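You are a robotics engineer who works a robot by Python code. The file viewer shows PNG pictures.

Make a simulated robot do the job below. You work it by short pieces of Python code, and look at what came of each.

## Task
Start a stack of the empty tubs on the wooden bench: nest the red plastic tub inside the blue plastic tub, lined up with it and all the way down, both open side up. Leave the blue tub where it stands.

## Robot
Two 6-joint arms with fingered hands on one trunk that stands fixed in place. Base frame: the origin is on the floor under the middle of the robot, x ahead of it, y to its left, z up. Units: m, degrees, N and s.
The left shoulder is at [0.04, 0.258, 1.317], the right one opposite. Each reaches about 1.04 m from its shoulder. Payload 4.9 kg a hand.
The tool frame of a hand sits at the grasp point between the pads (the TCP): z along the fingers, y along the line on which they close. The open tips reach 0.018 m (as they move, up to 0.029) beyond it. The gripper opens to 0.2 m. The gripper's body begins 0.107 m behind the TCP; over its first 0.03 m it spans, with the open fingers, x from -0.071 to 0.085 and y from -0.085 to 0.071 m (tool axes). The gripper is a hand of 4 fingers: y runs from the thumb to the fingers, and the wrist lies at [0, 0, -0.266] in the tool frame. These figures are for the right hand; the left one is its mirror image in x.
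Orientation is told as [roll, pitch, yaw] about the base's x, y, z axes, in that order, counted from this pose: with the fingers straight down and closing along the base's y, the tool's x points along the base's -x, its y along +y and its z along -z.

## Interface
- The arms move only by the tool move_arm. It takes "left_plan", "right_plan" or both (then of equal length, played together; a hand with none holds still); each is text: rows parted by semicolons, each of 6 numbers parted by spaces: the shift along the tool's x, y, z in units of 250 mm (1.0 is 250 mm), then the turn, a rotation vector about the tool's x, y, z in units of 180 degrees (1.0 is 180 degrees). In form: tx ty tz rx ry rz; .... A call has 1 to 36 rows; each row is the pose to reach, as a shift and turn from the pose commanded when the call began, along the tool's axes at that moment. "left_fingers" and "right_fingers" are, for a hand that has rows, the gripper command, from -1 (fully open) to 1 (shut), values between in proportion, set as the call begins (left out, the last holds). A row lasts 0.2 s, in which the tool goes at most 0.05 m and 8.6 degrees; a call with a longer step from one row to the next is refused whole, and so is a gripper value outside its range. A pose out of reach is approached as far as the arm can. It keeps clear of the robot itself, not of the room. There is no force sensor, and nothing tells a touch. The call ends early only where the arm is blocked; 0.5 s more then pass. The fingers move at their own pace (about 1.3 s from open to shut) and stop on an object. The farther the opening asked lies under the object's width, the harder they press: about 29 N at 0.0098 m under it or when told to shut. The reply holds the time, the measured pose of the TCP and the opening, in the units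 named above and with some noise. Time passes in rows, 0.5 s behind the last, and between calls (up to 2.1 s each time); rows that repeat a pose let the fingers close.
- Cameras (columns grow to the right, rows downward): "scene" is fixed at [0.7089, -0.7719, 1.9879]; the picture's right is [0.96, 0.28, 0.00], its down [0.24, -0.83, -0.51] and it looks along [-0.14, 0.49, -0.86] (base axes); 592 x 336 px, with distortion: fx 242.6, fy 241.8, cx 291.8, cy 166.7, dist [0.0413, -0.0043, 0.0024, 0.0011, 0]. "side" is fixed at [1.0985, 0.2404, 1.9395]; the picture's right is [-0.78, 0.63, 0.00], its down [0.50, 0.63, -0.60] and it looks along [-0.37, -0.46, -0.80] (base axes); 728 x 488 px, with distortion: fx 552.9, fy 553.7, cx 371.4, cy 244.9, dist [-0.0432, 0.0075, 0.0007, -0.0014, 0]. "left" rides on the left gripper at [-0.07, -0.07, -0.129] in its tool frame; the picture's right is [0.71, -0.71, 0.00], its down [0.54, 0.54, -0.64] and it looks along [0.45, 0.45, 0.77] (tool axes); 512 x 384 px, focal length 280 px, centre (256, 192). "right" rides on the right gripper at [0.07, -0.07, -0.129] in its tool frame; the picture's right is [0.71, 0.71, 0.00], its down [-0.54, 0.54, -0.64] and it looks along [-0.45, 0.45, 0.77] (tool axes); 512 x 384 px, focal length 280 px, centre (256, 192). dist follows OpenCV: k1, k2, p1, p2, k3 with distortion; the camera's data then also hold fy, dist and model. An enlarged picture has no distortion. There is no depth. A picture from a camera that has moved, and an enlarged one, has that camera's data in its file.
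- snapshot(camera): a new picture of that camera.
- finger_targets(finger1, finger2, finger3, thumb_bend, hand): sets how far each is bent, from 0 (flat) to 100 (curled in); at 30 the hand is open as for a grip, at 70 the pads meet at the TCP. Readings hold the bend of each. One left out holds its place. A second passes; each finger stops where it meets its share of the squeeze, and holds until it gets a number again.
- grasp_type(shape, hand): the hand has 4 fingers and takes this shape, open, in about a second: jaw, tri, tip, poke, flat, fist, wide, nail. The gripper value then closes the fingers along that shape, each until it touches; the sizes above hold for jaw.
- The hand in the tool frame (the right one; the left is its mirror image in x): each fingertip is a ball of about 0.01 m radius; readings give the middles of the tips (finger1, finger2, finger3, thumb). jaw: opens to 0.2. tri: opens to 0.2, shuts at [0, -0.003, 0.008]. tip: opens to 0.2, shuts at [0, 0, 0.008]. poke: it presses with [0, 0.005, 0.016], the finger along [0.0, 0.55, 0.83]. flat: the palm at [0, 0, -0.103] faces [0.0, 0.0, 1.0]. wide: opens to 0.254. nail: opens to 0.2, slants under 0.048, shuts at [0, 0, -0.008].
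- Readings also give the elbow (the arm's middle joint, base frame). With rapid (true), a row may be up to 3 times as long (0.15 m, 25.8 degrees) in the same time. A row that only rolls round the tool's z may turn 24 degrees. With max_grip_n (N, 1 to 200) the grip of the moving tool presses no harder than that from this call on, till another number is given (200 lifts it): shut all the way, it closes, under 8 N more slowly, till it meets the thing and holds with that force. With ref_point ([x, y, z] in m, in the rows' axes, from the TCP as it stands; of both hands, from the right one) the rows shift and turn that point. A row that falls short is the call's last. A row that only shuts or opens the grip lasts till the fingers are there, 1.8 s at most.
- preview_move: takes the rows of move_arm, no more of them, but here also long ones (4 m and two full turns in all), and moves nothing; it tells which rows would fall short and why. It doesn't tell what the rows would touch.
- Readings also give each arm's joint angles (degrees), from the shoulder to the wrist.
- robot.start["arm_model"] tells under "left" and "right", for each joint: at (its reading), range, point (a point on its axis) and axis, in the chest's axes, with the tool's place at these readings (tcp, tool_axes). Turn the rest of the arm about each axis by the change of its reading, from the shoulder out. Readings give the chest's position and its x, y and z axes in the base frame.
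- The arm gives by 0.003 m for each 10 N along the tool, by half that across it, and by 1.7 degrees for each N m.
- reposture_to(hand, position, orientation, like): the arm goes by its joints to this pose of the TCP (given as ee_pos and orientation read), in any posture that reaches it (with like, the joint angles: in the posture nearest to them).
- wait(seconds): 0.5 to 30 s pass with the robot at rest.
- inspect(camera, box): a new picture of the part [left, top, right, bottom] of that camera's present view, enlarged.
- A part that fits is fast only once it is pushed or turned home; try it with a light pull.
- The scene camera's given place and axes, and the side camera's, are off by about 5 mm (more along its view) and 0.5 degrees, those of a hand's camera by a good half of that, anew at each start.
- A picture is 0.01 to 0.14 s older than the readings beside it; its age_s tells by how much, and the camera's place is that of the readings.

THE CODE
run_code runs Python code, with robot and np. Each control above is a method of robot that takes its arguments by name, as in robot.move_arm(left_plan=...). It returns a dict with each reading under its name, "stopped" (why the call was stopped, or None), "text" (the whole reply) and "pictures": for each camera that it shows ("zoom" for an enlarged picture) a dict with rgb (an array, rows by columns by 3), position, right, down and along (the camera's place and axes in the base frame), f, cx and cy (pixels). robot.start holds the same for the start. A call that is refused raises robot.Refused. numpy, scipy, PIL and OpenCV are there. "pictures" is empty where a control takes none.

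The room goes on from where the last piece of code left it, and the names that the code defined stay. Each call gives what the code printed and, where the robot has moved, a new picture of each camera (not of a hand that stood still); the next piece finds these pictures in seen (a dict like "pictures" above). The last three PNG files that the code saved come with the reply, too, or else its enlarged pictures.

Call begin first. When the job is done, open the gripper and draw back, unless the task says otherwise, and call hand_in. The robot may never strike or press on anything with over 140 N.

Request:
begin()

```text
The code runs in /workdir/runs/start0.
clock: 0.0
left_ee_pos: [0.3279, 0.3635, 1.2481]
left_orientation: [0.0, -0.1, -0.1]
left_gripper_width: 0.1993
left_shape: jaw
left_bend: [30.0, 30.0, 30.0, 30.0]
left_fingertips: [[-0.1102, 0.0005, 0.0087], [-0.0006, 0.1101, 0.0077], [0.1096, -0.0005, 0.0075], [-0.0007, -0.1104, 0.0085]]
left_joint angles: [23.9, 120.6, 0.0, 133.6, -86.1, 107.3, -87.7]
left_elbow: [-0.0087, 0.5798, 1.5045]
right_ee_pos: [0.3517, -0.4005, 1.2475]
right_orientation: [0.1, 0.0, -21.4]
right_gripper_width: 0.1998
right_shape: jaw
right_bend: [30.0, 30.0, 30.0, 30.0]
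right_fingertips: [[0.1087, 0.0006, 0.0077], [0.0001, 0.1084, 0.0083], [-0.1093, -0.0003, 0.0079], [-0.0009, -0.1104, 0.0079]]
right_joint angles: [24.1, 110.2, 0.0, 128.5, -100.5, 119.9, 106.7]
right_elbow: [0.0134, -0.6069, 1.4499]
chest position: [0.0002, 0.0005, 1.3169]
chest axes: [[1.0, 0.0, 0.0], [0.0, 1.0, 0.0], [0.0, 0.0, 1.0]]
at 0 s; pictures: scene, right, left, side
```

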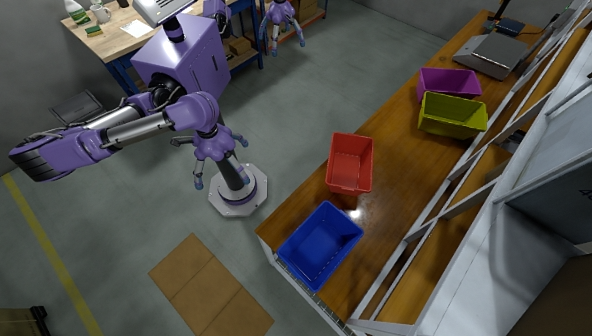

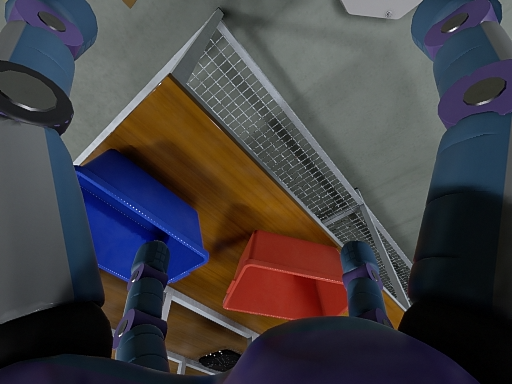

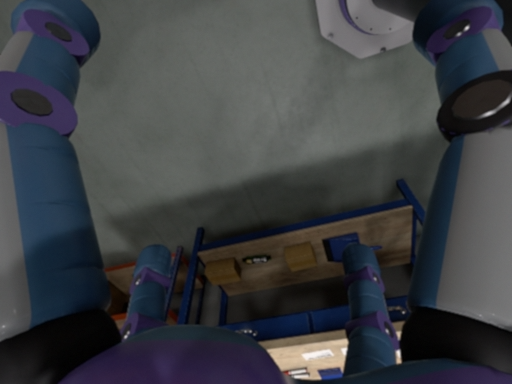

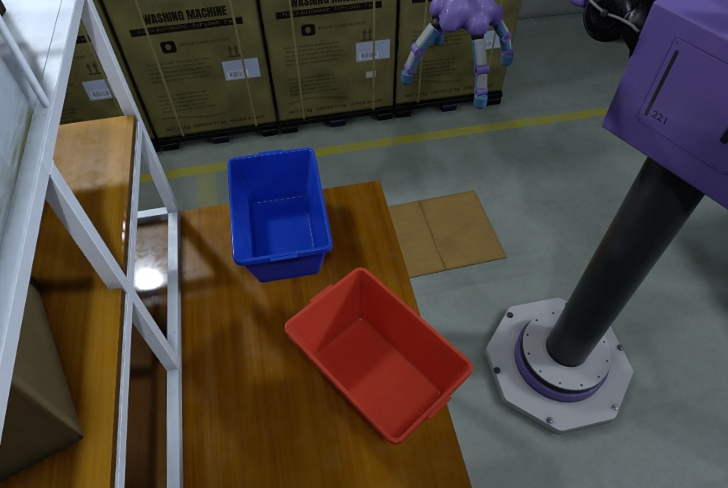

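```python
import json
s=robot.start
print(s.keys())
print(s['arm_model'])
for k,p in s['pictures'].items():
    print(k,{a:b for a,b in p.items() if a!='rgb'})
r=robot.inspect(camera='side',box=[200,120,500,470])
print(r['text'])
z1=r['pictures']['zoom']; print({a:b for a,b in z1.items() if a!='rgb'}, z1['rgb'].shape)
r=robot.inspect(camera='scene',box=[245,115,425,310])
z2=r['pictures']['zoom']; print({a:b for a,b in z2.items() if a!='rgb'}, z2['rgb'].shape)
```

```text
dict_keys(['stopped', 'text', 'clock', 'left_ee_pos', 'left_orientation', 'left_gripper_width', 'left_shape', 'left_bend', 'left_fingertips', 'left_joint angles', 'left_elbow', 'right_ee_pos', 'right_orientation', 'right_gripper_width', 'right_shape', 'right_bend', 'right_fingertips', 'right_joint angles', 'right_elbow', 'chest position', 'chest axes', 'pictures', 'arm_model'])
{'left': {'at': [23.93, 120.61, 0.0, 133.62, -86.1, 107.27, -87.75], 'range': [[-66.0, 170.0], [-23.0, 147.0], [0.0, 0.0], [2.0, 144.0], [-164.0, 164.0], [-164.0, 164.0], [-172.0, 172.0]], 'point': [[0.04, 0.1816, 0.0], [0.04, 0.2581, 0.0], [0.0169, 0.3544, 0.0521], [-0.0071, 0.5792, 0.187], [0.111, 0.5241, 0.2037], [0.3286, 0.3635, 0.1963], [0.3286, 0.3635, 0.1413]], 'axis': [[0.0, -1.0, 0.0], [0.914, 0.0, 0.4056], [0.0, 0.0, 0.0], [0.3491, 0.5092, -0.7866], [-0.8042, 0.5937, 0.0275], [0.0339, 0.8652, 0.5002], [-0.0001, -0.0001, 1.0]], 'slides': [False, False, False, False, False, False, False], 'tcp': [0.3286, 0.3635, -0.0694], 'tool_axes': [[-1.0, -0.0001, -0.0001], [-0.0001, 1.0, 0.0001], [0.0001, 0.0001, -1.0]]}, 'right': {'at': [24.07, 110.18, 0.0, 128.5, -100.54, 119.85, 106.68], 'range': [[-66.0, 170.0], [-23.0, 147.0], [0.0, 0.0], [2.0, 144.0], [-164.0, 164.0], [-164.0, 164.0], [-172.0, 172.0]], 'point': [[0.04, -0.1817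, 0.0], [0.04, -0.2581, 0.0], [0.0243, -0.3632, 0.0353], [0.0174, -0.6084, 0.1309], [0.1346, -0.558, 0.163], [0.3516, -0.4, 0.1962], [0.3516, -0.4, 0.1412]], 'axis': [[0.0, -1.0, 0.0], [-0.9131, 0.0, -0.4078], [0.0, 0.0, 0.0], [-0.3828, 0.345, 0.857], [0.8021, 0.5843, 0.123], [0.0716, 0.863, -0.5002], [0.0, 0.0, -1.0]], 'slides': [False, False, False, False, False, False, False], 'tcp': [0.3516, -0.4, -0.0695], 'tool_axes': [[-0.9309, 0.3654, 0.0], [0.3654, 0.9309, 0.0], [0.0, 0.0, -1.0]]}}
scene {'position': array([ 0.7089, -0.7719,  1.9879]), 'right': array([0.9613, 0.2755, 0.    ]), 'down': array([ 0.237 , -0.8269, -0.51  ]), 'along': array([-0.1405,  0.4903, -0.8602]), 'f': 242.6, 'cx': 291.8, 'cy': 166.7, 'fy': 241.8, 'dist': array([ 0.0413, -0.0043,  0.0024,  0.0011,  0.    ]), 'model': 'radial', 'age_s': 0.08}
right {'position': array([ 0.2612, -0.4374,  1.3764]), 'right': array([-4.000e-01,  9.166e-01,  9.000e-04]), 'down': array([0.7023, 0.3059, 0.6428]), 'along': array([ 0.5889,  0.2577, -0.766 ]), 'f': 279.9, 'cx': 256.0, 'cy': 192.0, 'age_s': 0.025}
left {'position': array([0.3984, 0.295 , 1.3762]), 'right': array([-7.062e-01, -7.080e-01,  6.000e-04]), 'down': array([-0.5413,  0.5405,  0.644 ]), 'along': array([-0.4563,  0.4545, -0.7649]), 'f': 279.9, 'cx': 256.0, 'cy': 192.0, 'age_s': 0.018}
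side {'position': array([1.0985, 0.2404, 1.9395]), 'right': array([-0.7795,  0.6264,  0.    ]), 'down': array([ 0.5032,  0.6262, -0.5955]), 'along': array([-0.373 , -0.4642, -0.8034]), 'f': 552.9, 'cx': 371.4, 'cy': 244.9, 'fy': 553.7, 'dist': array([-0.0432,  0.0075,  0.0007, -0.0014,  0.    ]), 'model': 'radial', 'age_s': 0.084}
1.38 times; it has an f, cx and cy of its own
{'position': array([1.0985, 0.2404, 1.9395]), 'right': array([-0.7795,  0.6264,  0.    ]), 'down': array([ 0.5032,  0.6262, -0.5955]), 'along': array([-0.373 , -0.4642, -0.8034]), 'f': 761.8, 'cx': 393.4, 'cy': 172.7, 'age_s': 0.084} (485, 728, 3)
{'position': array([ 0.7089, -0.7719,  1.9879]), 'right': array([0.9613, 0.2755, 0.    ]), 'down': array([ 0.237 , -0.8269, -0.51  ]), 'along': array([-0.1405,  0.4903, -0.8602]), 'f': 420.7, 'cx': 222.5, 'cy': 89.7, 'age_s': 0.08} (335, 592, 3)
at 0 s; pictures: 002_zoom.png, 003_zoom.png
```

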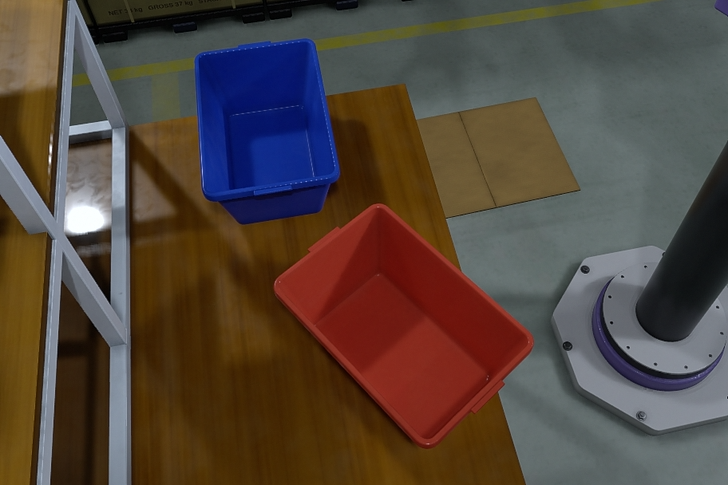

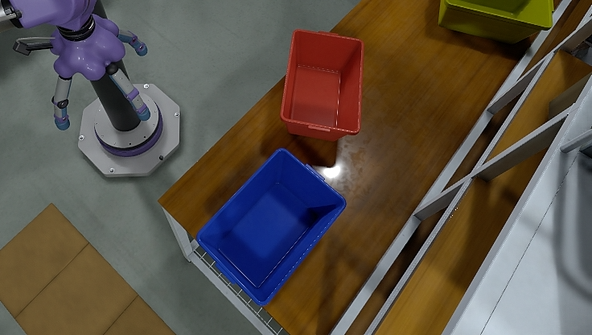

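```python
from PIL import Image, ImageDraw
import cv2
from scipy.spatial.transform import Rotation as Rot
def ray(p,u,v):
    fx=p['f'];fy=p.get('fy',fx)
    if 'dist' in p:
        K=np.array([[fx,0,p['cx']],[0,fy,p['cy']],[0,0,1]])
        x,y=cv2.undistortPoints(np.array([[[u,v]]],float),K,np.array(p['dist']))[0,0]
    else:
        x=(u-p['cx'])/fx;y=(v-p['cy'])/fy
    d=x*np.array(p['right'])+y*np.array(p['down'])+np.array(p['along'])
    return np.array(p['position']),d/np.linalg.norm(d)
def proj(p,P):
    P=np.atleast_2d(P)-np.array(p['position'])
    x=P@p['right'];y=P@p['down'];z=P@p['along']
    x=x/z;y=y/z
    if 'dist' in p:
        k1,k2,p1,p2,k3=p['dist'];r2=x*x+y*y
        f=1+k1*r2+k2*r2**2+k3*r2**3
        x,y=x*f+2*p1*x*y+p2*(r2+2*x*x), y*f+p1*(r2+2*y*y)+2*p2*x*y
    return np.stack([x*p['f']+p['cx'],y*p.get('fy',p['f'])+p['cy']],1)
def tri(obs):
    A=np.zeros((3,3));b=np.zeros(3);rs=[]
    for p,u,v in obs:
        o,d=ray(p,u,v);M=np.eye(3)-np.outer(d,d);A+=M;b+=M@o;rs.append((o,M))
    X=np.linalg.solve(A,b)
    return X,[round(float(np.linalg.norm(M@(X-o))),4) for o,M in rs]
def onz(p,u,v,z):
    o,d=ray(p,u,v);return o+d*(z-o[2])/d[2]
def zoom(cam,box):
    return robot.inspect(camera=cam,box=box)['pictures']['zoom']
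np.set_printoptions(precision=4,suppress=True)
Z={}
Z['side_r']=zoom('side',[270,255,490,455])
Z['scene_r']=zoom('scene',[310,122,390,202])
Z['right_r']=zoom('right',[210,210,380,335])
for k in Z: print(k,Z[k]['rgb'].shape)
```

```text
side_r (485, 728, 3)
scene_r (335, 592, 3)
right_r (384, 512, 3)
at 0 s; pictures: 004_zoom.png, 005_zoom.png, 006_zoom.png
```

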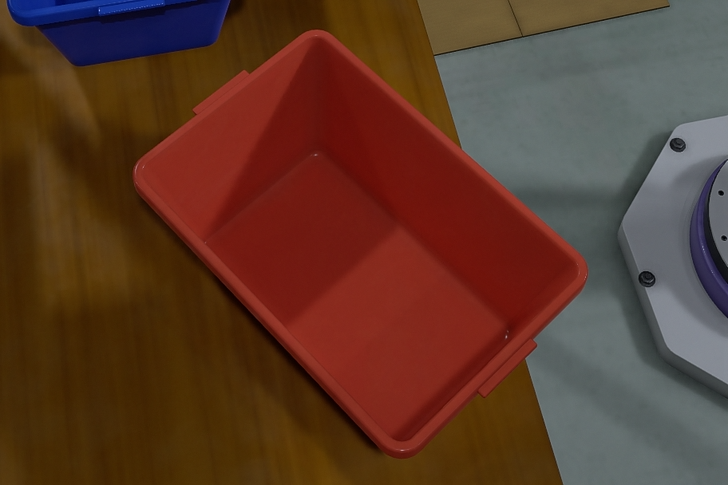

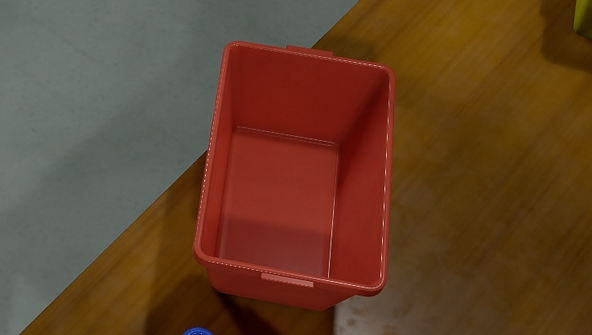

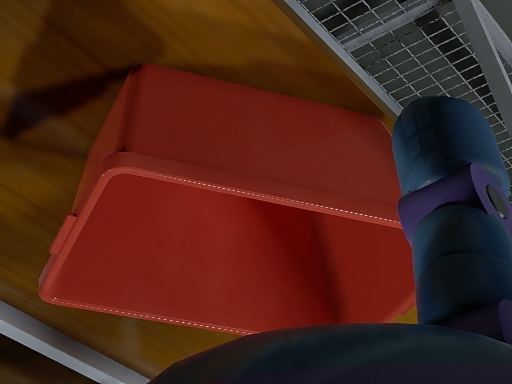

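```python
Z['side_b']=zoom('side',[205,138,360,292])
Z['scene_b']=zoom('scene',[265,192,375,300])
Z['right_b']=zoom('right',[50,130,230,300])
```

```text
at 0 s; pictures: 007_zoom.png, 008_zoom.png, 009_zoom.png
```

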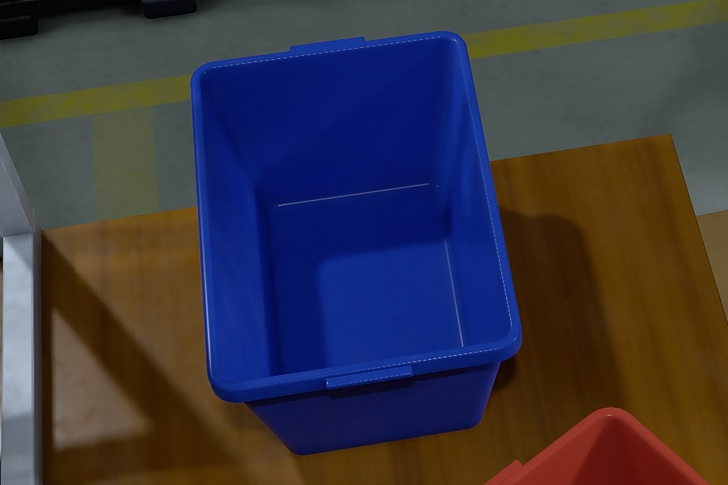

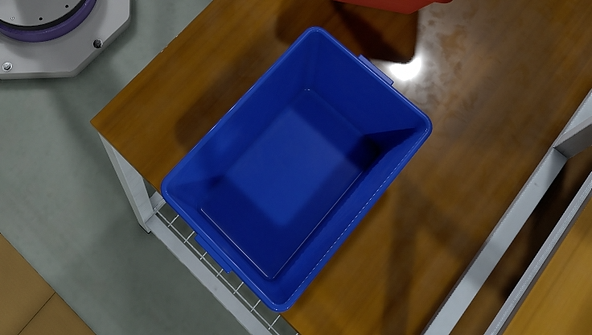

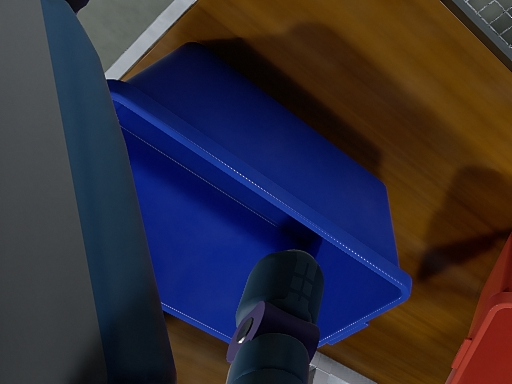

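```python
R=[((317,25),(193,255)),((593,269),(226,39)),((400,460),(397,68)),((129,172),(385,291))]
B=[((189,65),(281,314)),((465,28),(158,188)),((523,343),(315,23)),((209,391),(436,122))]
def corners(L,a,b):
    out=[]
    for p,q in L:
        X,e=tri([(Z[a],*p),(Z[b],*q)]);print(X,e);out.append(X)
    out=np.array(out)
    for i in range(4):
        d=out[(i+1)%4]-out[i];print(' len',np.linalg.norm(d),'ang',np.degrees(np.arctan2(d[1],d[0])))
    print('centre',out.mean(0));return out
Rc=corners(R,'side_r','scene_r');Bc=corners(B,'side_b','scene_b')
print('bench corner',tri([(Z['side_b'],671,134),(Z['scene_b'],90,121),(s['pictures']['right'],170,74)]))
print('red floor',tri([(Z['side_r'],507,336),(Z['scene_r'],235,126)]))
print('blue floor',tri([(Z['side_b'],438,184),(Z['scene_b'],200,208)]))
print('blue floor',tri([(Z['side_b'],274,206),(Z['scene_b'],271,280)]))
```

```text
[ 0.7184 -0.2627  1.0214] [0.0025, 0.0025]
[0.695  0.036  1.0214] [0.0018, 0.0018]
[0.8975 0.0513 1.0202] [0.0008, 0.0008]
[ 0.9186 -0.2468  1.0198] [0.0004, 0.0004]
 len 0.2996281082821876 ang 94.4723974075857
 len 0.20304184108648993 ang 4.313025392083177
 len 0.2988192928354464 ang -85.95653411622963
 len 0.20080687298252226 ang -175.45549853859137
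centre [ 0.8074 -0.1056  1.0207]
[ 0.7757 -0.6958  1.023 ] [0.0037, 0.0037]
[ 0.5963 -0.6022  1.0219] [0.0004, 0.0004]
[ 0.7366 -0.3365  1.0207] [0.0006, 0.0006]
[ 0.915  -0.4292  1.0233] [0.0031, 0.0031]
 len 0.20233149424854702 ang 152.43747463295298
 len 0.3003639534728662 ang 62.1654081543095
 len 0.20107205423766952 ang -27.436484614009842
 len 0.3008007512241167 ang -117.59156473720661
centre [ 0.7559 -0.5159  1.0222]
bench corner (array([ 0.4589, -0.5146,  0.885 ]), [0.004, 0.0026, 0.0047])
red floor (array([0.7333, 0.005 , 0.8915]), [0.0032, 0.0032])
blue floor (array([ 0.645 , -0.5887,  0.8911]), [0.0002, 0.0002])
blue floor (array([ 0.76  , -0.6494,  0.8928]), [0.0009, 0.0009])
at 0 s; pictures: none, as the robot has not moved
```

```python
def save(p,name): Image.fromarray(p['rgb']).save(name)
ims=[]
for b in [0,10,20,30,45,60]:
    r=robot.finger_targets(finger1=b,finger2=b,finger3=b,thumb_bend=b,hand='right')
    print(b,r['right_bend'],r['right_fingertips'],r['right_gripper_width'])
    z=zoom('scene',[150,105,270,205]);ims.append(z['rgb'][:,100:492])
print(r['text'])
Image.fromarray(np.vstack([np.hstack(ims[:3]),np.hstack(ims[3:])])).save('h.png')
```

```text
0 [2.0, 2.0, 2.0, 0.0] [[0.1403, -0.0003, -0.0108], [-0.0001, 0.1396, -0.0106], [-0.1396, -0.0006, -0.0105], [0.0002, -0.1422, -0.0129]] 0.1841
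10 [11.0, 11.0, 11.0, 0.0] [[0.1382, -0.0004, -0.009], [0.0006, 0.1381, -0.0086], [-0.1379, -0.0005, -0.0091], [0.0001, -0.1388, -0.0107]] 0.1809
20 [20.0, 20.0, 20.0, 0.0] [[0.1251, -0.0001, 0.0004], [-0.0001, 0.1251, 0.0], [-0.1246, 0.001, -0.0005], [-0.0002, -0.1254, -0.0006]] 0.1622
30 [30.0, 30.0, 30.0, 30.0] [[0.1096, -0.0001, 0.0081], [0.0005, 0.1103, 0.008], [-0.1097, -0.0002, 0.0081], [0.0004, -0.1085, 0.0078]] 0.1396
45 [40.0, 40.0, 40.0, 37.0] [[0.0837, 0.0004, 0.0112], [-0.0004, 0.084, 0.0109], [-0.0844, 0.0, 0.0117], [-0.0003, -0.0846, 0.0113]] 0.1048
60 [59.0, 59.0, 59.0, 60.0] [[0.0385, 0.0004, 0.0094], [-0.0007, 0.0384, 0.0088], [-0.0376, -0.0005, 0.0089], [-0.0001, -0.0351, 0.0085]] 0.0364
clock: 6.6
left_ee_pos: [0.3279, 0.3635, 1.2481]
left_orientation: [0.0, -0.1, -0.1]
left_gripper_width: 0.1993
left_shape: jaw
left_bend: [30.0, 30.0, 30.0, 30.0]
left_fingertips: [[-0.1102, 0.0005, 0.0087], [-0.0006, 0.1101, 0.0077], [0.1096, -0.0005, 0.0075], [-0.0007, -0.1104, 0.0085]]
left_joint angles: [23.9, 120.6, 0.0, 133.6, -86.1, 107.3, -87.7]
left_elbow: [-0.0087, 0.5798, 1.5045]
right_ee_pos: [0.3518, -0.4006, 1.2475]
right_orientation: [0.1, 0.0, -21.4]
right_gripper_width: 0.0364
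right_shape: fingers
right_bend: [59.0, 59.0, 59.0, 60.0]
right_fingertips: [[0.0385, 0.0004, 0.0094], [-0.0007, 0.0384, 0.0088], [-0.0376, -0.0005, 0.0089], [-0.0001, -0.0351, 0.0085]]
right_joint angles: [24.1, 110.2, 0.0, 128.5, -100.5, 119.9, 106.7]
right_elbow: [0.0134, -0.6069, 1.4499]
chest position: [0.0002, 0.0005, 1.3169]
chest axes: [[1.0, 0.0, 0.0], [0.0, 1.0, 0.0], [0.0, 0.0, 1.0]]
at 7 s; pictures: scene, right, side, h.png
```

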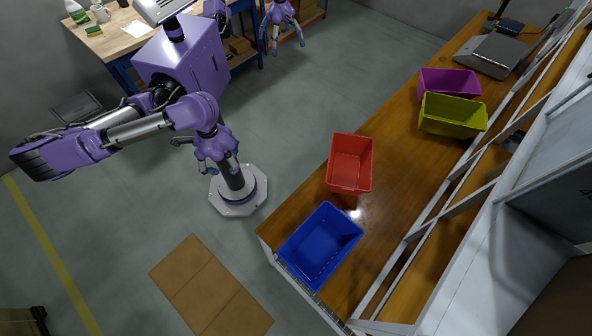

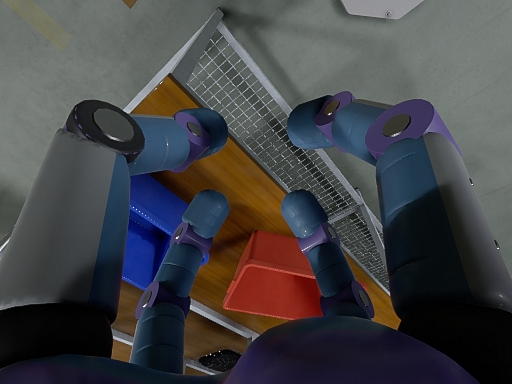

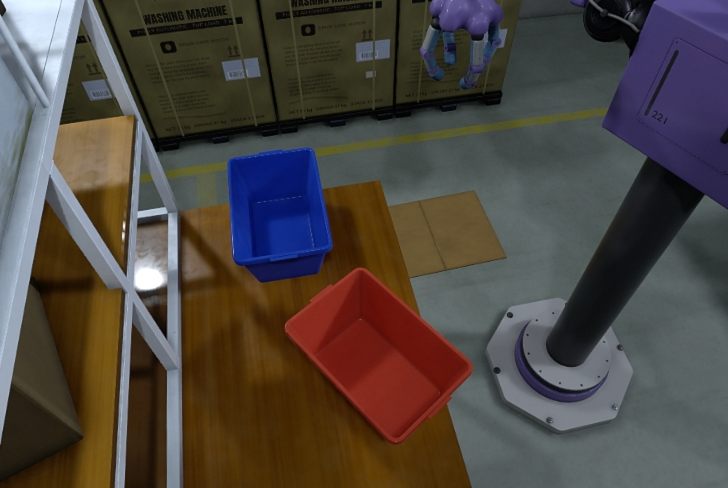

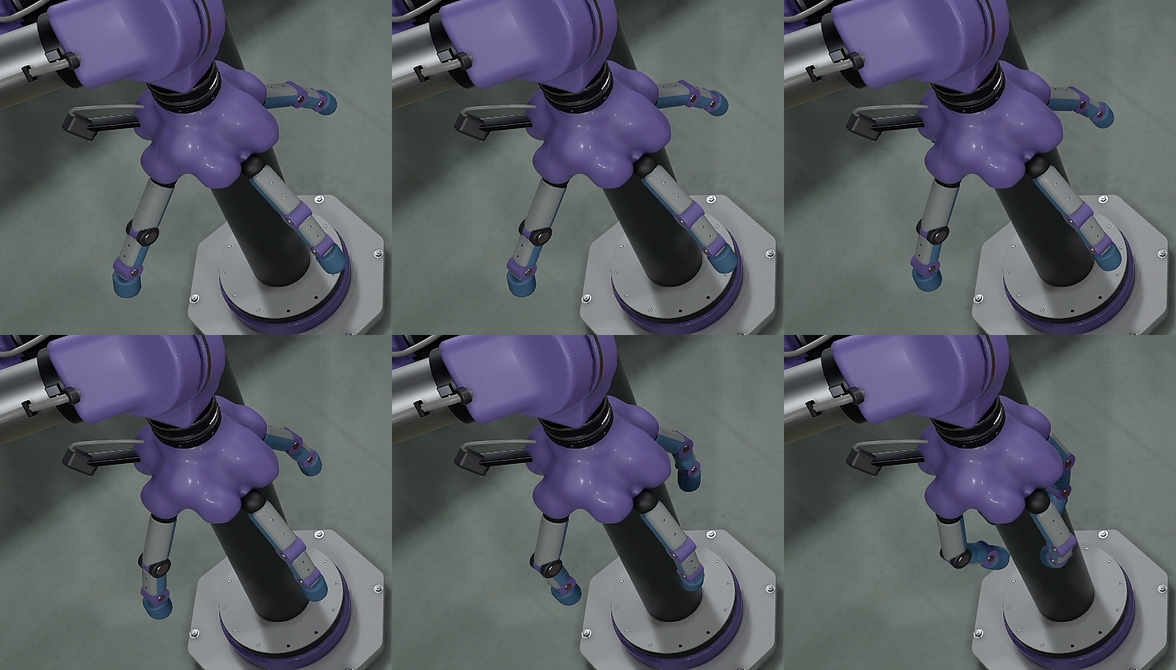

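```python
R0=np.diag([-1.,1,-1])
def Rof(o): return Rot.from_euler('xyz',o,degrees=True).as_matrix()@R0
def oof(R): return Rot.from_matrix(R@R0).as_euler('xyz',degrees=True)
cur={'p':np.array([0.3516,-0.4,1.2475]),'R':Rof([0,0,-21.43])}
def rows_to(p,R,step=0.03,astep=5,smooth=True,start=None):
    p0,Rs=(cur['p'],cur['R']) if start is None else start
    dp=Rs.T@(np.array(p)-p0);rv=Rot.from_matrix(Rs.T@R).as_rotvec()
    n=max(1,int(np.ceil(max(np.linalg.norm(dp)/step,np.degrees(np.linalg.norm(rv))/astep)*(1.5 if smooth else 1))))
    n=min(n,36)
    t=np.arange(1,n+1)/n
    if smooth: t=3*t**2-2*t**3
    return '; '.join(' '.join('%.5f'%v for v in np.r_[dp*k/0.25,rv*k/np.pi]) for k in t)
def go(p,R=None,step=0.03,astep=5,**kw):
    global last
    R=cur['R'] if R is None else R
    r=robot.move_arm(right_plan=rows_to(p,R,step,astep),**kw)
    cur['p']=np.array(p,float);cur['R']=R;last=r
    e=np.array(r['right_ee_pos'])-cur['p'];ea=np.degrees(Rot.from_matrix(Rof(r['right_orientation'])@R.T).as_rotvec())
    print('pos',r['right_ee_pos'],'ori',r['right_orientation'],'err',e,ea.round(1),'stopped',r['stopped'],'j',r['right_joint angles'])
    return r
def Rgrip(ax,tilt=6.5):
    # ax: heading of the tub's long axis; fingers at 45 deg to it; wrist leans toward the robot
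    a=np.radians(ax);u=np.array([np.cos(a),np.sin(a),0])
    return Rot.from_rotvec(-u*np.radians(tilt)).as_matrix()@Rof([0,0,ax-135])
ps=s['pictures']['side'];pc=s['pictures']['scene']
nb=np.array([np.sin(np.radians(62.3)),-np.cos(np.radians(62.3)),0])
for uv in [(180,215),(182,480)]:
    X=onz(ps,*uv,0.90);print('shelf foot',X,(X-Bc.mean(0))@nb)
for uv in [(380,181),(470,487)]:
    X=onz(ps,*uv,0.886);print('bench edge',X,(X-Bc.mean(0))@nb)
print(Rgrip(94.3),oof(Rgrip(94.3)))
for p,ax in [((0.756,-0.516,1.16),62.3),((0.756,-0.516,1.01),62.3),((0.807,-0.106,1.16),94.3),((0.807,-0.106,0.99),94.3)]:
    Rg=Rgrip(ax);w=np.array(p)-0.266*Rg[:,2]
    print(p,np.linalg.norm(w-[0.04,-0.258,1.317]))
    print(robot.preview_move(right_plan=rows_to(p,Rg,0.04,7,False))['text'][:400])
```

```text
shelf foot [ 0.924  -0.7247  0.9   ] 0.24587071540023464
shelf foot [ 1.209  -0.1642  0.9   ] 0.23764691599085702
bench edge [ 0.4628 -0.515   0.886 ] -0.259925261156051
bench edge [0.8104 0.1663 0.886 ] -0.26889759001670216
[[-0.7536  0.6476  0.1129]
 [ 0.6524  0.7578  0.0085]
 [-0.08    0.08   -0.9936]] [  4.6061  -4.5913 -40.8847]
(0.756, -0.516, 1.16) 0.7390782701820658
right hand would fall short: row 6, 7, 8, 9, 10, 11 (row 6: joint 2 at its end (1 is at the shoulder); short by 0.011 m and 1.0 degrees; another posture of the arm reaches the last pose)
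right fingertips at the last pose, as now bent (base frame): [[0.746, -0.48, 1.148], [0.793, -0.505, 1.154], [0.768, -0.553, 1.154], [0.723, -0.527, 1.149]]
(0.756, -0.516, 1.01) 0.7324954985338292
right hand would fall short: row 8, 9, 10, 11, 12, 13 (row 8: joint 2 at its end (1 is at the shoulder); short by 0.013 m and 1.0 degrees; another posture of the arm reaches the last pose)
right fingertips at the last pose, as now bent (base frame): [[0.746, -0.48, 0.998], [0.793, -0.505, 1.004], [0.768, -0.553, 1.004], [0.723, -0.527, 0.999]]
(0.807, -0.106, 1.16) 0.7596464151574429
right hand would fall short: row 3, 4, 5, 6, 7, 8, 9, 10, 11, 12, 13, 14 (row 3: joint 2 at its end (1 is at the shoulder); short by 0.039 m and 1.0 degrees; another posture of the arm reaches the last pose)
right fingertips at the last pose, as now bent (base frame): [[0.779, -0.081, 1.148], [0.833, -0.077, 1.154], [0.837, -0.131, 1.154], [0.785, -0.132, 1.149]]
(0.807, -0.106, 0.99) 0.7546416616077883
right hand would fall short: row 3, 4, 5, 6, 7, 8, 9, 10, 11, 12, 13, 14, 15, 16 (row 3: joint 2 at its end (1 is at the shoulder); short by 0.014 m and 1.0 degrees; another posture of the arm reaches the last pose)
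right fingertips at the last pose, as now bent (base frame): [[0.779, -0.081, 0.978], [0.833, -0.077, 0.984], [0.837, -0.131, 0.984], [0.785, -0.132, 0.979]]
at 7 s; pictures: scene, side
```

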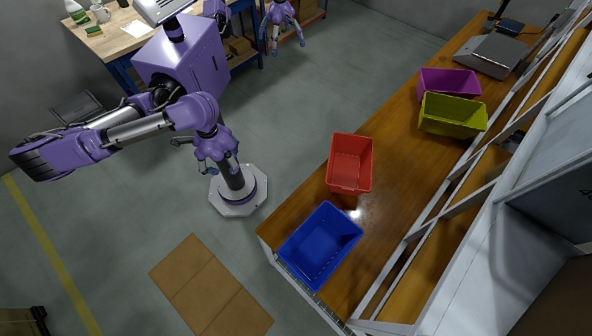

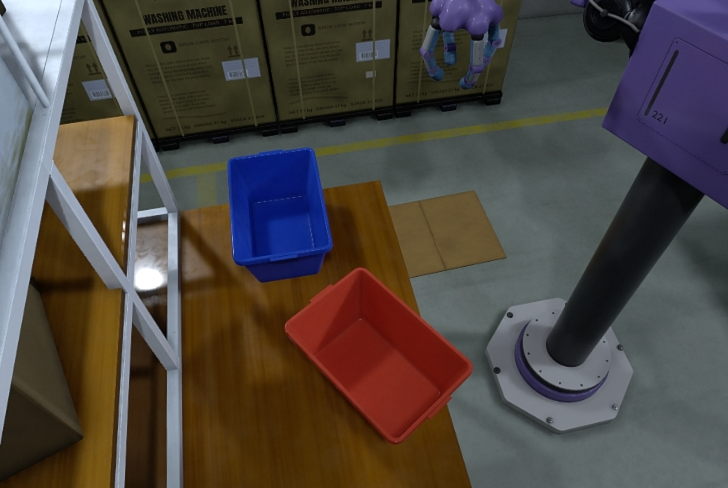

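```python
from scipy.optimize import least_squares
M=s['arm_model']['right'];chest=np.array([0,0,1.317])
q0=np.array(M['at']);rng=np.array(M['range']);idx=[0,1,3,4,5,6]
print(np.array(M['tool_axes']))
def fk(q,full=False):
    Rr=np.eye(3);t=np.zeros(3);pts=[]
    for i in range(7):
        pt=np.array(M['point'][i]);pts.append(Rr@pt+t+chest)
        if i==2: continue
        a=np.array(M['axis'][i]);a=a/np.linalg.norm(a)
        Ri=Rot.from_rotvec(a*np.radians(q[i]-q0[i])).as_matrix()
        t=t+Rr@(pt-Ri@pt);Rr=Rr@Ri
    P=Rr@np.array(M['tcp'])+t+chest;RR=Rr@np.array(M['tool_axes']).T
    return (P,RR,pts) if full else (P,RR)
def ik(p,R,qi):
    def f(x):
        q=np.zeros(7);q[idx]=x;P,RR=fk(q)
        return np.r_[P-p,0.3*Rot.from_matrix(RR@R.T).as_rotvec()]
    r=least_squares(f,np.clip(np.array(qi)[idx],rng[idx,0]+.01,rng[idx,1]-.01),bounds=(rng[idx,0],rng[idx,1]),x_scale=50)
    q=np.zeros(7);q[idx]=r.x;return q,np.linalg.norm(r.fun)
def allik(p,R,n=25):
    rs=np.random.RandomState(0);S=[]
    for k in range(n):
        q,e=ik(np.array(p),R,rng[:,0]+rs.rand(7)*(rng[:,1]-rng[:,0]))
        if e<1e-3 and not any(np.abs(q-x).max()<2 for x in S): S.append(q)
    return S
for p,ax in [((0.756,-0.516,1.16),62.3),((0.756,-0.516,1.01),62.3),((0.807,-0.106,1.16),94.3),((0.807,-0.106,0.99),94.3)]:
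    print(p)
    for q in allik(p,Rgrip(ax)): print('  ',q.round(1),'elbow',fk(q,True)[2][3])
```

```text
[[-0.9309  0.3654  0.    ]
 [ 0.3654  0.9309  0.    ]
 [ 0.      0.     -1.    ]]
(0.756, -0.516, 1.16)
   [ 74.5  21.    0.   44.3 123.8 149.3  83.7] elbow [ 0.3846 -0.3917  1.2556]
   [  74.5   21.     0.    44.2   66.2 -149.2   26.2] elbow [ 0.3846 -0.3917  1.2557]
(0.756, -0.516, 1.01)
   [ 60.4  21.5   0.   47.4 143.2 129.  100.7] elbow [ 0.3582 -0.3946  1.1738]
   [  60.4   21.4    0.    47.4   55.9 -129.    13.4] elbow [ 0.3582 -0.3946  1.1738]
(0.807, -0.106, 1.16)
   [ 81.6 -11.9   0.   31.7 126.  136.3  90.1] elbow [ 0.4061 -0.1813  1.2957]
   [  81.6  -11.9    0.    31.7   48.6 -136.3   12.7] elbow [ 0.4061 -0.1813  1.2957]
(0.807, -0.106, 0.99)
   [ 66.5 -12.1   0.   35.3 134.7 117.9 100.9] elbow [ 0.3878 -0.18    1.2016]
   [  66.5  -12.1    0.    35.3   34.1 -117.8    0.3] elbow [ 0.3878 -0.18    1.2017]
at 7 s; pictures: none, as the robot has not moved
```

```python
pt=np.array([0.68,-0.47,1.20]);Rt=Rgrip(62.3,15)
S=allik(pt,Rt)
for q in S:
    print(q.round(1))
    for t in np.linspace(0,1,9):
        P,RR,pts=fk(q0+(q-q0)*t,True);print('   ',P,RR[:,2],'elb',pts[3],'wr',pts[5])
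```

```text
at 7 s; pictures: none, as the robot has not moved
```

```python
for pt,tl in [((0.70,-0.48,1.17),20),((0.74,-0.5,1.18),15),((0.756,-0.516,1.19),6.5),((0.756,-0.516,1.17),6.5),((0.78,-0.3,1.18),6.5),((0.807,-0.106,1.18),6.5),((0.78,-0.106,1.18),6.5)]:
    ax=62.3+(pt[1]+0.516)/0.41*32
    S=allik(pt,Rgrip(ax,tl),12);print(pt,tl,[q.round(0) for q in S])
pt=np.array([0.74,-0.5,1.18]);Rt=Rgrip(62.3,15)
for q in allik(pt,Rt):
    print(q.round(1))
    for t in np.linspace(0,1,9):
        P,RR,pts=fk(q0+(q-q0)*t,True);print('   ',P,RR[:,2],'elb',pts[3],'wr',pts[5])
```

```text
(0.7, -0.48, 1.17) 20 []
(0.74, -0.5, 1.18) 15 [array([ 65.,  22.,   0.,  66., 118., 159.,  78.]), array([  65.,   22.,    0.,   66.,   78., -159.,   37.])]
(0.756, -0.516, 1.19) 6.5 [array([ 78.,  21.,   0.,  42., 120., 152.,  81.]), array([  78.,   21.,    0.,   42.,   67., -152.,   28.])]
(0.756, -0.516, 1.17) 6.5 [array([ 76.,  21.,   0.,  43., 122., 150.,  83.]), array([  76.,   21.,    0.,   43.,   67., -150.,   27.])]
(0.78, -0.3, 1.18) 6.5 []
(0.807, -0.106, 1.18) 6.5 [array([ 84., -12.,   0.,  29., 126., 137.,  90.]), array([  84.,  -12.,    0.,   29.,   50., -137.,   13.])]
(0.78, -0.106, 1.18) 6.5 [array([ 76., -13.,   0.,  45., 110., 155.,  75.]), array([  76.,  -13.,    0.,   45.,   62., -155.,   27.])]
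[ 64.6  21.7   0.   65.8 117.7 159.3  78.5]
    [ 0.3516 -0.4     1.2475] [ 0.  0. -1.] elb [ 0.0174 -0.6084  1.4479] wr [ 0.3516 -0.4     1.5132]
    [ 0.3053 -0.305   1.324 ] [-0.2316  0.5609 -0.7948] elb [ 0.0398 -0.6266  1.3846] wr [ 0.3668 -0.4541  1.5351]
    [ 0.2501 -0.2924  1.463 ] [-0.5099  0.8075 -0.2965] elb [ 0.0741 -0.6311  1.325 ] wr [ 0.3856 -0.507   1.5417]
    [ 0.2045 -0.3956  1.587 ] [-0.7824  0.5898  0.2   ] elb [ 0.1184 -0.6218  1.2728] wr [ 0.4124 -0.5523  1.5339]
    [ 0.207  -0.5775  1.622 ] [-0.915   0.0224  0.4029] elb [ 0.1697 -0.5989  1.2311] wr [ 0.4501 -0.5834  1.5149]
    [ 0.2887 -0.747   1.5442] [-0.7924 -0.5749  0.2039] elb [ 0.2242 -0.5635  1.2023] wr [ 0.4992 -0.5943  1.49  ]
    [ 0.4428 -0.8091  1.3943] [-0.4316 -0.8616 -0.2671] elb [ 0.2781 -0.5166  1.1873] wr [ 0.5575 -0.5801  1.4652]
    [ 0.6172 -0.7174  1.2499] [-0.01   -0.6744 -0.7383] elb [ 0.327  -0.4602  1.1862] wr [ 0.6199 -0.5382  1.4461]
    [ 0.74 -0.5   1.18] [ 0.2292 -0.1203 -0.9659] elb [ 0.3672 -0.3963  1.198 ] wr [ 0.6791 -0.468   1.4366]
[  64.6   21.7    0.    65.8   77.5 -159.2   38.3]
    [ 0.3516 -0.4     1.2475] [ 0.  0. -1.] elb [ 0.0174 -0.6084  1.4479] wr [ 0.3516 -0.4     1.5132]
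    [ 0.4743 -0.3172  1.3343] [ 0.4043  0.5152 -0.7557] elb [ 0.0398 -0.6266  1.3846] wr [ 0.3669 -0.4541  1.5351]
    [ 0.5567 -0.3052  1.517 ] [ 0.6439  0.7595 -0.0929] elb [ 0.0742 -0.6311  1.325 ] wr [ 0.3856 -0.507   1.5417]
    [ 0.5974 -0.4311  1.6811] [0.6961 0.4562 0.5544] elb [ 0.1184 -0.6218  1.2728] wr [ 0.4124 -0.5524  1.5338]
    [ 0.635  -0.6313  1.6996] [ 0.696  -0.1799  0.6952] elb [ 0.1697 -0.5989  1.2311] wr [ 0.4501 -0.5835  1.5149]
    [ 0.6935 -0.7615  1.56  ] [ 0.7313 -0.6292  0.2633] elb [ 0.2242 -0.5635  1.2023] wr [ 0.4992 -0.5943  1.49  ]
    [ 0.7455 -0.7405  1.3675] [ 0.7073 -0.6037 -0.3678] elb [ 0.2781 -0.5166  1.1873] wr [ 0.5575 -0.5801  1.4652]
    [ 0.7546 -0.6194  1.2319] [ 0.5068 -0.3056 -0.8061] elb [ 0.327  -0.4602  1.1862] wr [ 0.6199 -0.5382  1.4461]
    [ 0.74 -0.5   1.18] [ 0.2292 -0.1203 -0.9659] elb [ 0.3672 -0.3963  1.198 ] wr [ 0.6791 -0.468   1.4366]
at 7 s; pictures: none, as the robot has not moved
```

```python
def chk(poses,q,n=5):
    for (p1,R1),(p2,R2) in zip(poses[:-1],poses[1:]):
        rv=Rot.from_matrix(R1.T@R2).as_rotvec()
        for t in np.linspace(0,1,n+1)[1:]:
            p=np.array(p1)*(1-t)+np.array(p2)*t;R=R1@Rot.from_rotvec(rv*t).as_matrix()
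            q,e=ik(p,R,q);print('   ',p,q.round(0),'%.4f'%e)
    return q
stage=((0.62,-0.48,1.25),Rgrip(62.3,60))
poses=[stage,((0.756,-0.516,1.19),Rgrip(62.3,8)),((0.80,-0.40,1.18),Rgrip(70,8)),((0.815,-0.25,1.18),Rgrip(84,8)),((0.807,-0.106,1.18),Rgrip(94.3,8)),((0.807,-0.106,0.99),Rgrip(94.3,8))]
for q in allik(*stage):
    print(q.round(0),fk(q,True)[2][3]);
    if q[1]<70: chk(poses,q,4)
```

```text
[ 26.  48.   0. 128. 157. 121. 135.] [ 0.179  -0.5339  1.105 ]
    [ 0.654 -0.489  1.235] [ 38.  36.   0. 114. 144. 139. 110.] 0.0000
    [ 0.688 -0.498  1.22 ] [ 49.  29.   0.  98. 129. 154.  91.] 0.0000
    [ 0.722 -0.507  1.205] [ 61.  24.   0.  77. 116. 163.  76.] 0.0000
    [ 0.756 -0.516  1.19 ] [ 76.  21.   0.  45. 120. 153.  81.] 0.0000
    [ 0.767  -0.487   1.1875] [ 77.  18.   0.  45. 120. 152.  82.] 0.0000
    [ 0.778 -0.458  1.185] [ 77.  16.   0.  44. 121. 150.  83.] 0.0000
    [ 0.789  -0.429   1.1825] [ 78.  13.   0.  42. 122. 148.  85.] 0.0000
    [ 0.8  -0.4   1.18] [ 79.  11.   0.  40. 123. 144.  88.] 0.0000
    [ 0.8038 -0.3625  1.18  ] [ 78.   8.   0.  41. 122. 146.  86.] 0.0000
    [ 0.8075 -0.325   1.18  ] [ 78.   5.   0.  41. 121. 146.  85.] 0.0000
    [ 0.8113 -0.2875  1.18  ] [ 79.   2.   0.  41. 121. 145.  84.] 0.0000
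    [ 0.815 -0.25   1.18 ] [ 80.  -1.   0.  39. 122. 143.  85.] 0.0000
    [ 0.813 -0.214  1.18 ] [ 79.  -4.   0.  39. 121. 144.  85.] 0.0000
    [ 0.811 -0.178  1.18 ] [ 80.  -7.   0.  39. 121. 143.  85.] 0.0000
    [ 0.809 -0.142  1.18 ] [ 80.  -9.   0.  37. 122. 142.  86.] 0.0000
    [ 0.807 -0.106  1.18 ] [ 82. -12.   0.  35. 124. 139.  88.] 0.0000
    [ 0.807  -0.106   1.1325] [ 76. -12.   0.  39. 125. 136.  90.] 0.0000
    [ 0.807 -0.106  1.085] [ 71. -12.   0.  41. 127. 131.  93.] 0.0000
    [ 0.807  -0.106   1.0375] [ 67. -12.   0.  41. 130. 125.  96.] 0.0000
    [ 0.807 -0.106  0.99 ] [ 64. -12.   0.  39. 134. 118. 100.] 0.0000
[  -6.  132.    0.  128. -147.   59. -136.] [ 0.0987 -0.534   1.5635]
[  26.   48.    0.  128.   59. -121.   37.] [ 0.1791 -0.5338  1.1049]
    [ 0.654 -0.489  1.235] [  38.   36.    0.  114.   70. -138.   36.] 0.0000
    [ 0.688 -0.498  1.22 ] [  49.   29.    0.   98.   79. -154.   40.] 0.0000
    [ 0.722 -0.507  1.205] [  61.   24.    0.   77.   83. -163.   43.] 0.0000
    [ 0.756 -0.516  1.19 ] [  76.   21.    0.   45.   68. -153.   29.] 0.0000
    [ 0.767  -0.487   1.1875] [  77.   18.    0.   45.   66. -152.   28.] 0.0000
    [ 0.778 -0.458  1.185] [  77.   16.    0.   44.   64. -150.   27.] 0.0000
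    [ 0.789  -0.429   1.1825] [  78.   13.    0.   42.   61. -148.   25.] 0.0000
    [ 0.8  -0.4   1.18] [  79.   11.    0.   40.   58. -144.   22.] 0.0000
    [ 0.8038 -0.3625  1.18  ] [  78.    8.    0.   41.   59. -146.   23.] 0.0000
    [ 0.8075 -0.325   1.18  ] [  78.    5.    0.   41.   58. -146.   22.] 0.0000
    [ 0.8113 -0.2875  1.18  ] [  79.    2.    0.   41.   57. -145.   20.] 0.0000
    [ 0.815 -0.25   1.18 ] [  80.   -1.    0.   39.   55. -143.   18.] 0.0000
    [ 0.813 -0.214  1.18 ] [  79.   -4.    0.   39.   55. -144.   18.] 0.0000
    [ 0.811 -0.178  1.18 ] [  80.   -7.    0.   39.   54. -143.   18.] 0.0000
    [ 0.809 -0.142  1.18 ] [  80.   -9.    0.   37.   52. -142.   16.] 0.0000
    [ 0.807 -0.106  1.18 ] [  82.  -12.    0.   35.   50. -139.   14.] 0.0000
    [ 0.807  -0.106   1.1325] [  76.  -12.    0.   39.   47. -136.   12.] 0.0000
    [ 0.807 -0.106  1.085] [  71.  -12.    0.   41.   43. -131.    8.] 0.0000
    [ 0.807  -0.106   1.0375] [  67.  -12.    0.   41.   38. -125.    4.] 0.0000
    [ 0.807 -0.106  0.99 ] [  64.  -12.    0.   39.   34. -118.    0.] 0.0000
[ -6. 132.   0. 128.  64. -59.  76.] [ 0.0987 -0.5342  1.5633]
at 7 s; pictures: none, as the robot has not moved
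```

```python
p,R=stage
try:
    r=robot.reposture_to(hand='right',position=list(p),orientation=[float(x) for x in oof(R)],like=[26,48,0,128,59,-121,37])
    print(r['text']);cur['p']=np.array(p);cur['R']=R
except robot.Refused as e: print('refused',e)
```

```text
clock: 12.8
left_ee_pos: [0.3279, 0.3637, 1.248]
left_orientation: [0.0, -0.1, -0.1]
left_gripper_width: 0.1994
left_shape: jaw
left_bend: [30.0, 30.0, 30.0, 30.0]
left_fingertips: [[-0.1102, 0.0005, 0.0087], [-0.0006, 0.1101, 0.0077], [0.1096, -0.0005, 0.0075], [-0.0007, -0.1104, 0.0085]]
left_joint angles: [23.9, 120.6, 0.0, 133.6, -86.1, 107.3, -87.7]
left_elbow: [-0.0087, 0.5798, 1.5045]
right_ee_pos: [0.6197, -0.4797, 1.2501]
right_orientation: [50.8, -37.7, -91.0]
right_gripper_width: 0.0343
right_shape: fingers
right_bend: [60.0, 60.0, 60.0, 60.0]
right_fingertips: [[0.0347, -0.0005, 0.0079], [0.0006, 0.0351, 0.0079], [-0.0351, -0.0003, 0.0079], [-0.0001, -0.0351, 0.0085]]
right_joint angles: [-5.9, 132.0, 0.0, 127.7, 64.4, -59.2, 75.7]
right_elbow: [0.0976, -0.5345, 1.5595]
chest position: [0.0003, 0.0007, 1.3169]
chest axes: [[1.0, 0.0, -0.0001], [0.0, 1.0, -0.0002], [0.0001, 0.0002, 1.0]]
at 13 s; pictures: scene, right, side
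```

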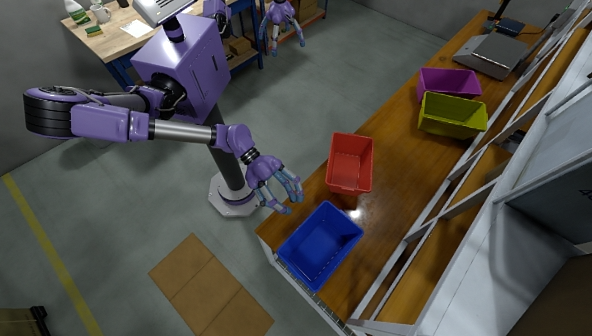

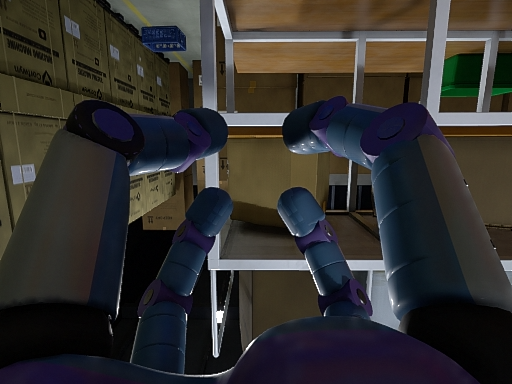

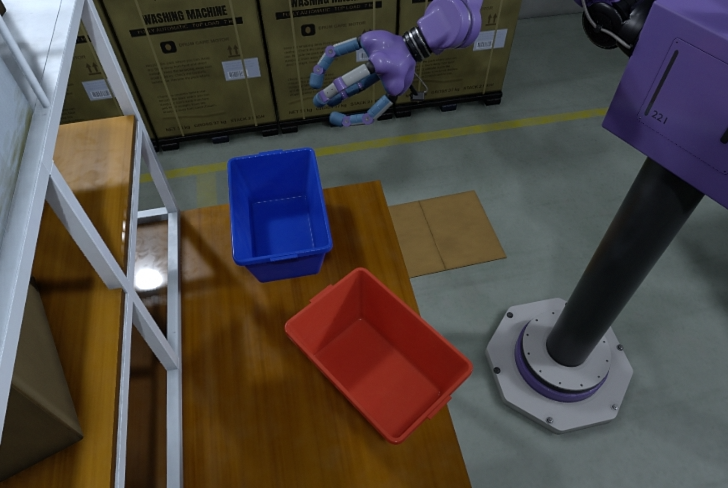

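```python
qa=np.array(r['right_joint angles']);qb=np.array([26,48,0,128,59,-121,37.])
for t in np.linspace(0,1,7):
    P,RR,pts=fk(qa+(qb-qa)*t,True);print('   ',P,RR[:,2],'elb',pts[3],'wr',pts[5])
try:
    r=robot.reposture_to(hand='right',position=list(p),orientation=[float(x) for x in oof(R)],like=[26,48,0,128,59,-121,37])
    print(r['text'])
except robot.Refused as e: print('refused',e)
```

```text
[ 0.6202 -0.4802  1.2499] [ 0.7674 -0.4006 -0.5007] elb [ 0.0983 -0.5355  1.562 ] wr [ 0.4163 -0.3738  1.3829]
    [ 0.6144 -0.5104  1.2647] [ 0.7765 -0.4332 -0.4576] elb [ 0.0745 -0.5876  1.4919] wr [ 0.4081 -0.3953  1.3863]
    [ 0.6088 -0.5306  1.2695] [ 0.7753 -0.4589 -0.4339] elb [ 0.0652 -0.6202  1.4097] wr [ 0.4028 -0.4086  1.3848]
    [ 0.6058 -0.5387  1.2671] [ 0.7694 -0.4731 -0.4291] elb [ 0.0722 -0.6313  1.3227] wr [ 0.4013 -0.413   1.3811]
    [ 0.6065 -0.5335  1.2613] [ 0.7639 -0.4719 -0.4402] elb [ 0.0955 -0.6202  1.2386] wr [ 0.4036 -0.4081  1.3782]
    [ 0.6111 -0.5148  1.256 ] [ 0.7623 -0.453  -0.4622] elb [ 0.1325 -0.5876  1.1646] wr [ 0.4085 -0.3944  1.3788]
    [ 0.6181 -0.4831  1.255 ] [ 0.7665 -0.4159 -0.4894] elb [ 0.1789 -0.5354  1.1069] wr [ 0.4145 -0.3726  1.385 ]
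clock: 13.1
left_ee_pos: [0.3279, 0.3636, 1.2481]
left_orientation: [0.0, -0.1, -0.1]
left_gripper_width: 0.1994
left_shape: jaw
left_bend: [30.0, 30.0, 30.0, 30.0]
left_fingertips: [[-0.1102, 0.0005, 0.0087], [-0.0006, 0.1101, 0.0077], [0.1096, -0.0005, 0.0075], [-0.0007, -0.1104, 0.0085]]
left_joint angles: [23.9, 120.6, 0.0, 133.6, -86.1, 107.3, -87.7]
left_elbow: [-0.0087, 0.5798, 1.5045]
right_ee_pos: [0.6197, -0.4798, 1.2502]
right_orientation: [50.7, -37.7, -91.0]
right_gripper_width: 0.0343
right_shape: fingers
right_bend: [60.0, 60.0, 60.0, 60.0]
right_fingertips: [[0.0347, -0.0005, 0.0079], [0.0006, 0.0351, 0.0079], [-0.0351, -0.0003, 0.0079], [-0.0001, -0.0351, 0.0085]]
right_joint angles: [-5.9, 132.1, 0.0, 127.7, 64.4, -59.2, 75.7]
right_elbow: [0.0976, -0.5345, 1.5595]
chest position: [0.0002, 0.0006, 1.3169]
chest axes: [[1.0, 0.0, 0.0], [0.0, 1.0, -0.0001], [0.0, 0.0001, 1.0]]
at 13 s; pictures: scene, side
```

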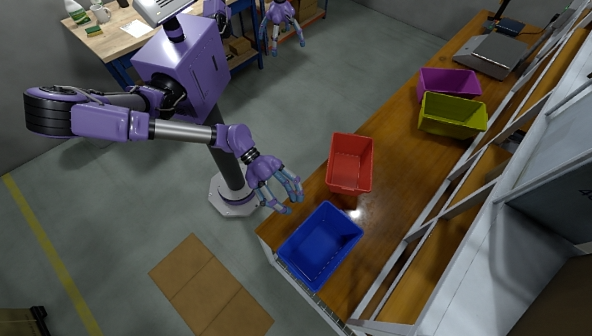

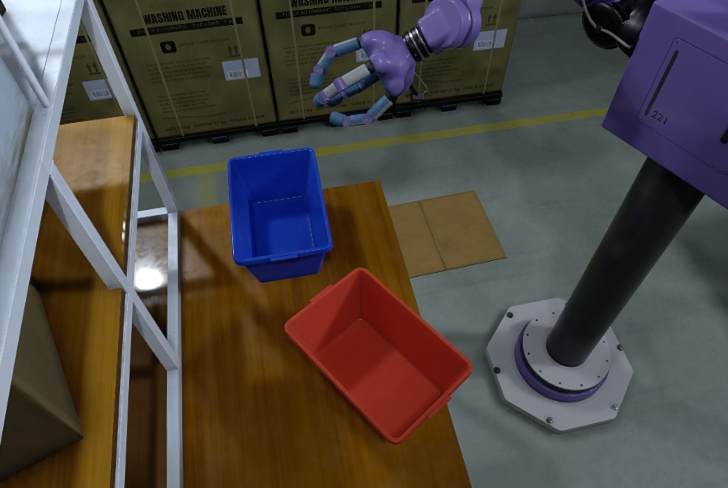

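```python
Bm=Bc.mean(0)
for pt,tl in [((0.66,-0.44,1.20),45),((0.69,-0.46,1.18),33),((0.72,-0.48,1.16),18)]:
    Rt=Rgrip(62.3,tl);S=allik(pt,Rt,20);print(pt,tl,[q.round(0) for q in S])
    print(robot.preview_move(right_plan=rows_to(pt,Rt,0.04,7,False))['text'][:260])
    for q in S:
        if q[5]<0:
            for t in np.linspace(0,1,7):
                P,RR,pts=fk(qa+(q-qa)*t,True);print('   ',P,'shelf gap %.3f'%(0.24-(P-Bm)@nb),'elb',pts[3])
```

```text
(0.66, -0.44, 1.2) 45 [array([ 37.,  24.,   0., 115., 129., 143., 103.]), array([  37.,   24.,    0.,  115.,   61., -143.,   35.])]
right hand would fall short: row 2, 3 (row 2: joint 2 at its end (1 is at the shoulder); short by 0.01 m and 2.0 degrees; another posture of the arm reaches the last pose)
right fingertips at the last pose, as now bent (base frame): [[0.661, -0.413, 1.177], [0
    [ 0.6202 -0.4802  1.2499] shelf gap 0.377 elb [ 0.0983 -0.5355  1.562 ]
    [ 0.6163 -0.5379  1.2764] shelf gap 0.353 elb [ 0.0696 -0.5991  1.4693]
    [ 0.609  -0.5785  1.2746] shelf gap 0.341 elb [ 0.0668 -0.6293  1.3601]
    [ 0.6079 -0.5921  1.2524] shelf gap 0.336 elb [ 0.0922 -0.6231  1.2505]
    [ 0.6179 -0.5729  1.223 ] shelf gap 0.336 elb [ 0.1415 -0.5811  1.1566]
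    [ 0.6375 -0.5205  1.2014] shelf gap 0.343 elb [ 0.2052 -0.5074  1.0913]
    [ 0.66 -0.44  1.2 ] shelf gap 0.360 elb [ 0.2695 -0.4092  1.0624]
(0.69, -0.46, 1.18) 33 [array([ 45.,  24.,   0., 100., 125., 152.,  93.]), array([  45.,   24.,    0.,  100.,   73., -152.,   40.])]
right hand would fall short: row 2, 3, 4 (row 2: joint 2 at its end (1 is at the shoulder); short by 0.005 m and 1.0 degrees; another posture of the arm reaches the last pose)
right fingertips at the last pose, as now bent (base frame): [[0.687, -0.43, 1.16], 
    [ 0.6202 -0.4802  1.2499] shelf gap 0.377 elb [ 0.0983 -0.5355  1.562 ]
    [ 0.617  -0.5632  1.2948] shelf gap 0.341 elb [ 0.0659 -0.5992  1.4697]
    [ 0.6038 -0.6262  1.2942] shelf gap 0.323 elb [ 0.0648 -0.6293  1.3607]
    [ 0.6002 -0.6515  1.2595] shelf gap 0.315 elb [ 0.0972 -0.6229  1.2536]
    [ 0.6163 -0.6301  1.2137] shelf gap 0.311 elb [ 0.1571 -0.5805  1.1663]
    [ 0.65   -0.5632  1.1813] shelf gap 0.312 elb [ 0.2319 -0.5063  1.1122]
    [ 0.69 -0.46  1.18] shelf gap 0.324 elb [ 0.3046 -0.4076  1.0979]
(0.72, -0.48, 1.16) 18 [array([ 57.,  22.,   0.,  78., 116., 163.,  78.]), array([  57.,   22.,    0.,   78.,   83., -163.,   46.])]
right hand would fall short: row 3, 4, 5, 6 (row 3: joint 2 at its end (1 is at the shoulder); short by 0.016 m and 5.0 degrees; another posture of the arm reaches the last pose)
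right fingertips at the last pose, as now bent (base frame): [[0.713, -0.448, 1.1
    [ 0.6202 -0.4802  1.2499] shelf gap 0.377 elb [ 0.0983 -0.5355  1.562 ]
    [ 0.617  -0.5994  1.323 ] shelf gap 0.324 elb [ 0.0609 -0.5999  1.4689]
    [ 0.591  -0.6935  1.3229] shelf gap 0.303 elb [ 0.0627 -0.6297  1.359 ]
    [ 0.5816 -0.732   1.268 ] shelf gap 0.294 elb [ 0.1055 -0.6218  1.2552]
    [ 0.6066 -0.7027  1.1992] shelf gap 0.285 elb [ 0.1799 -0.5769  1.1786]
    [ 0.6595 -0.6129  1.1561] shelf gap 0.280 elb [ 0.2678 -0.4997  1.1435]
    [ 0.72 -0.48  1.16] shelf gap 0.288 elb [ 0.3467 -0.398   1.1536]
at 13 s; pictures: scene, side
```

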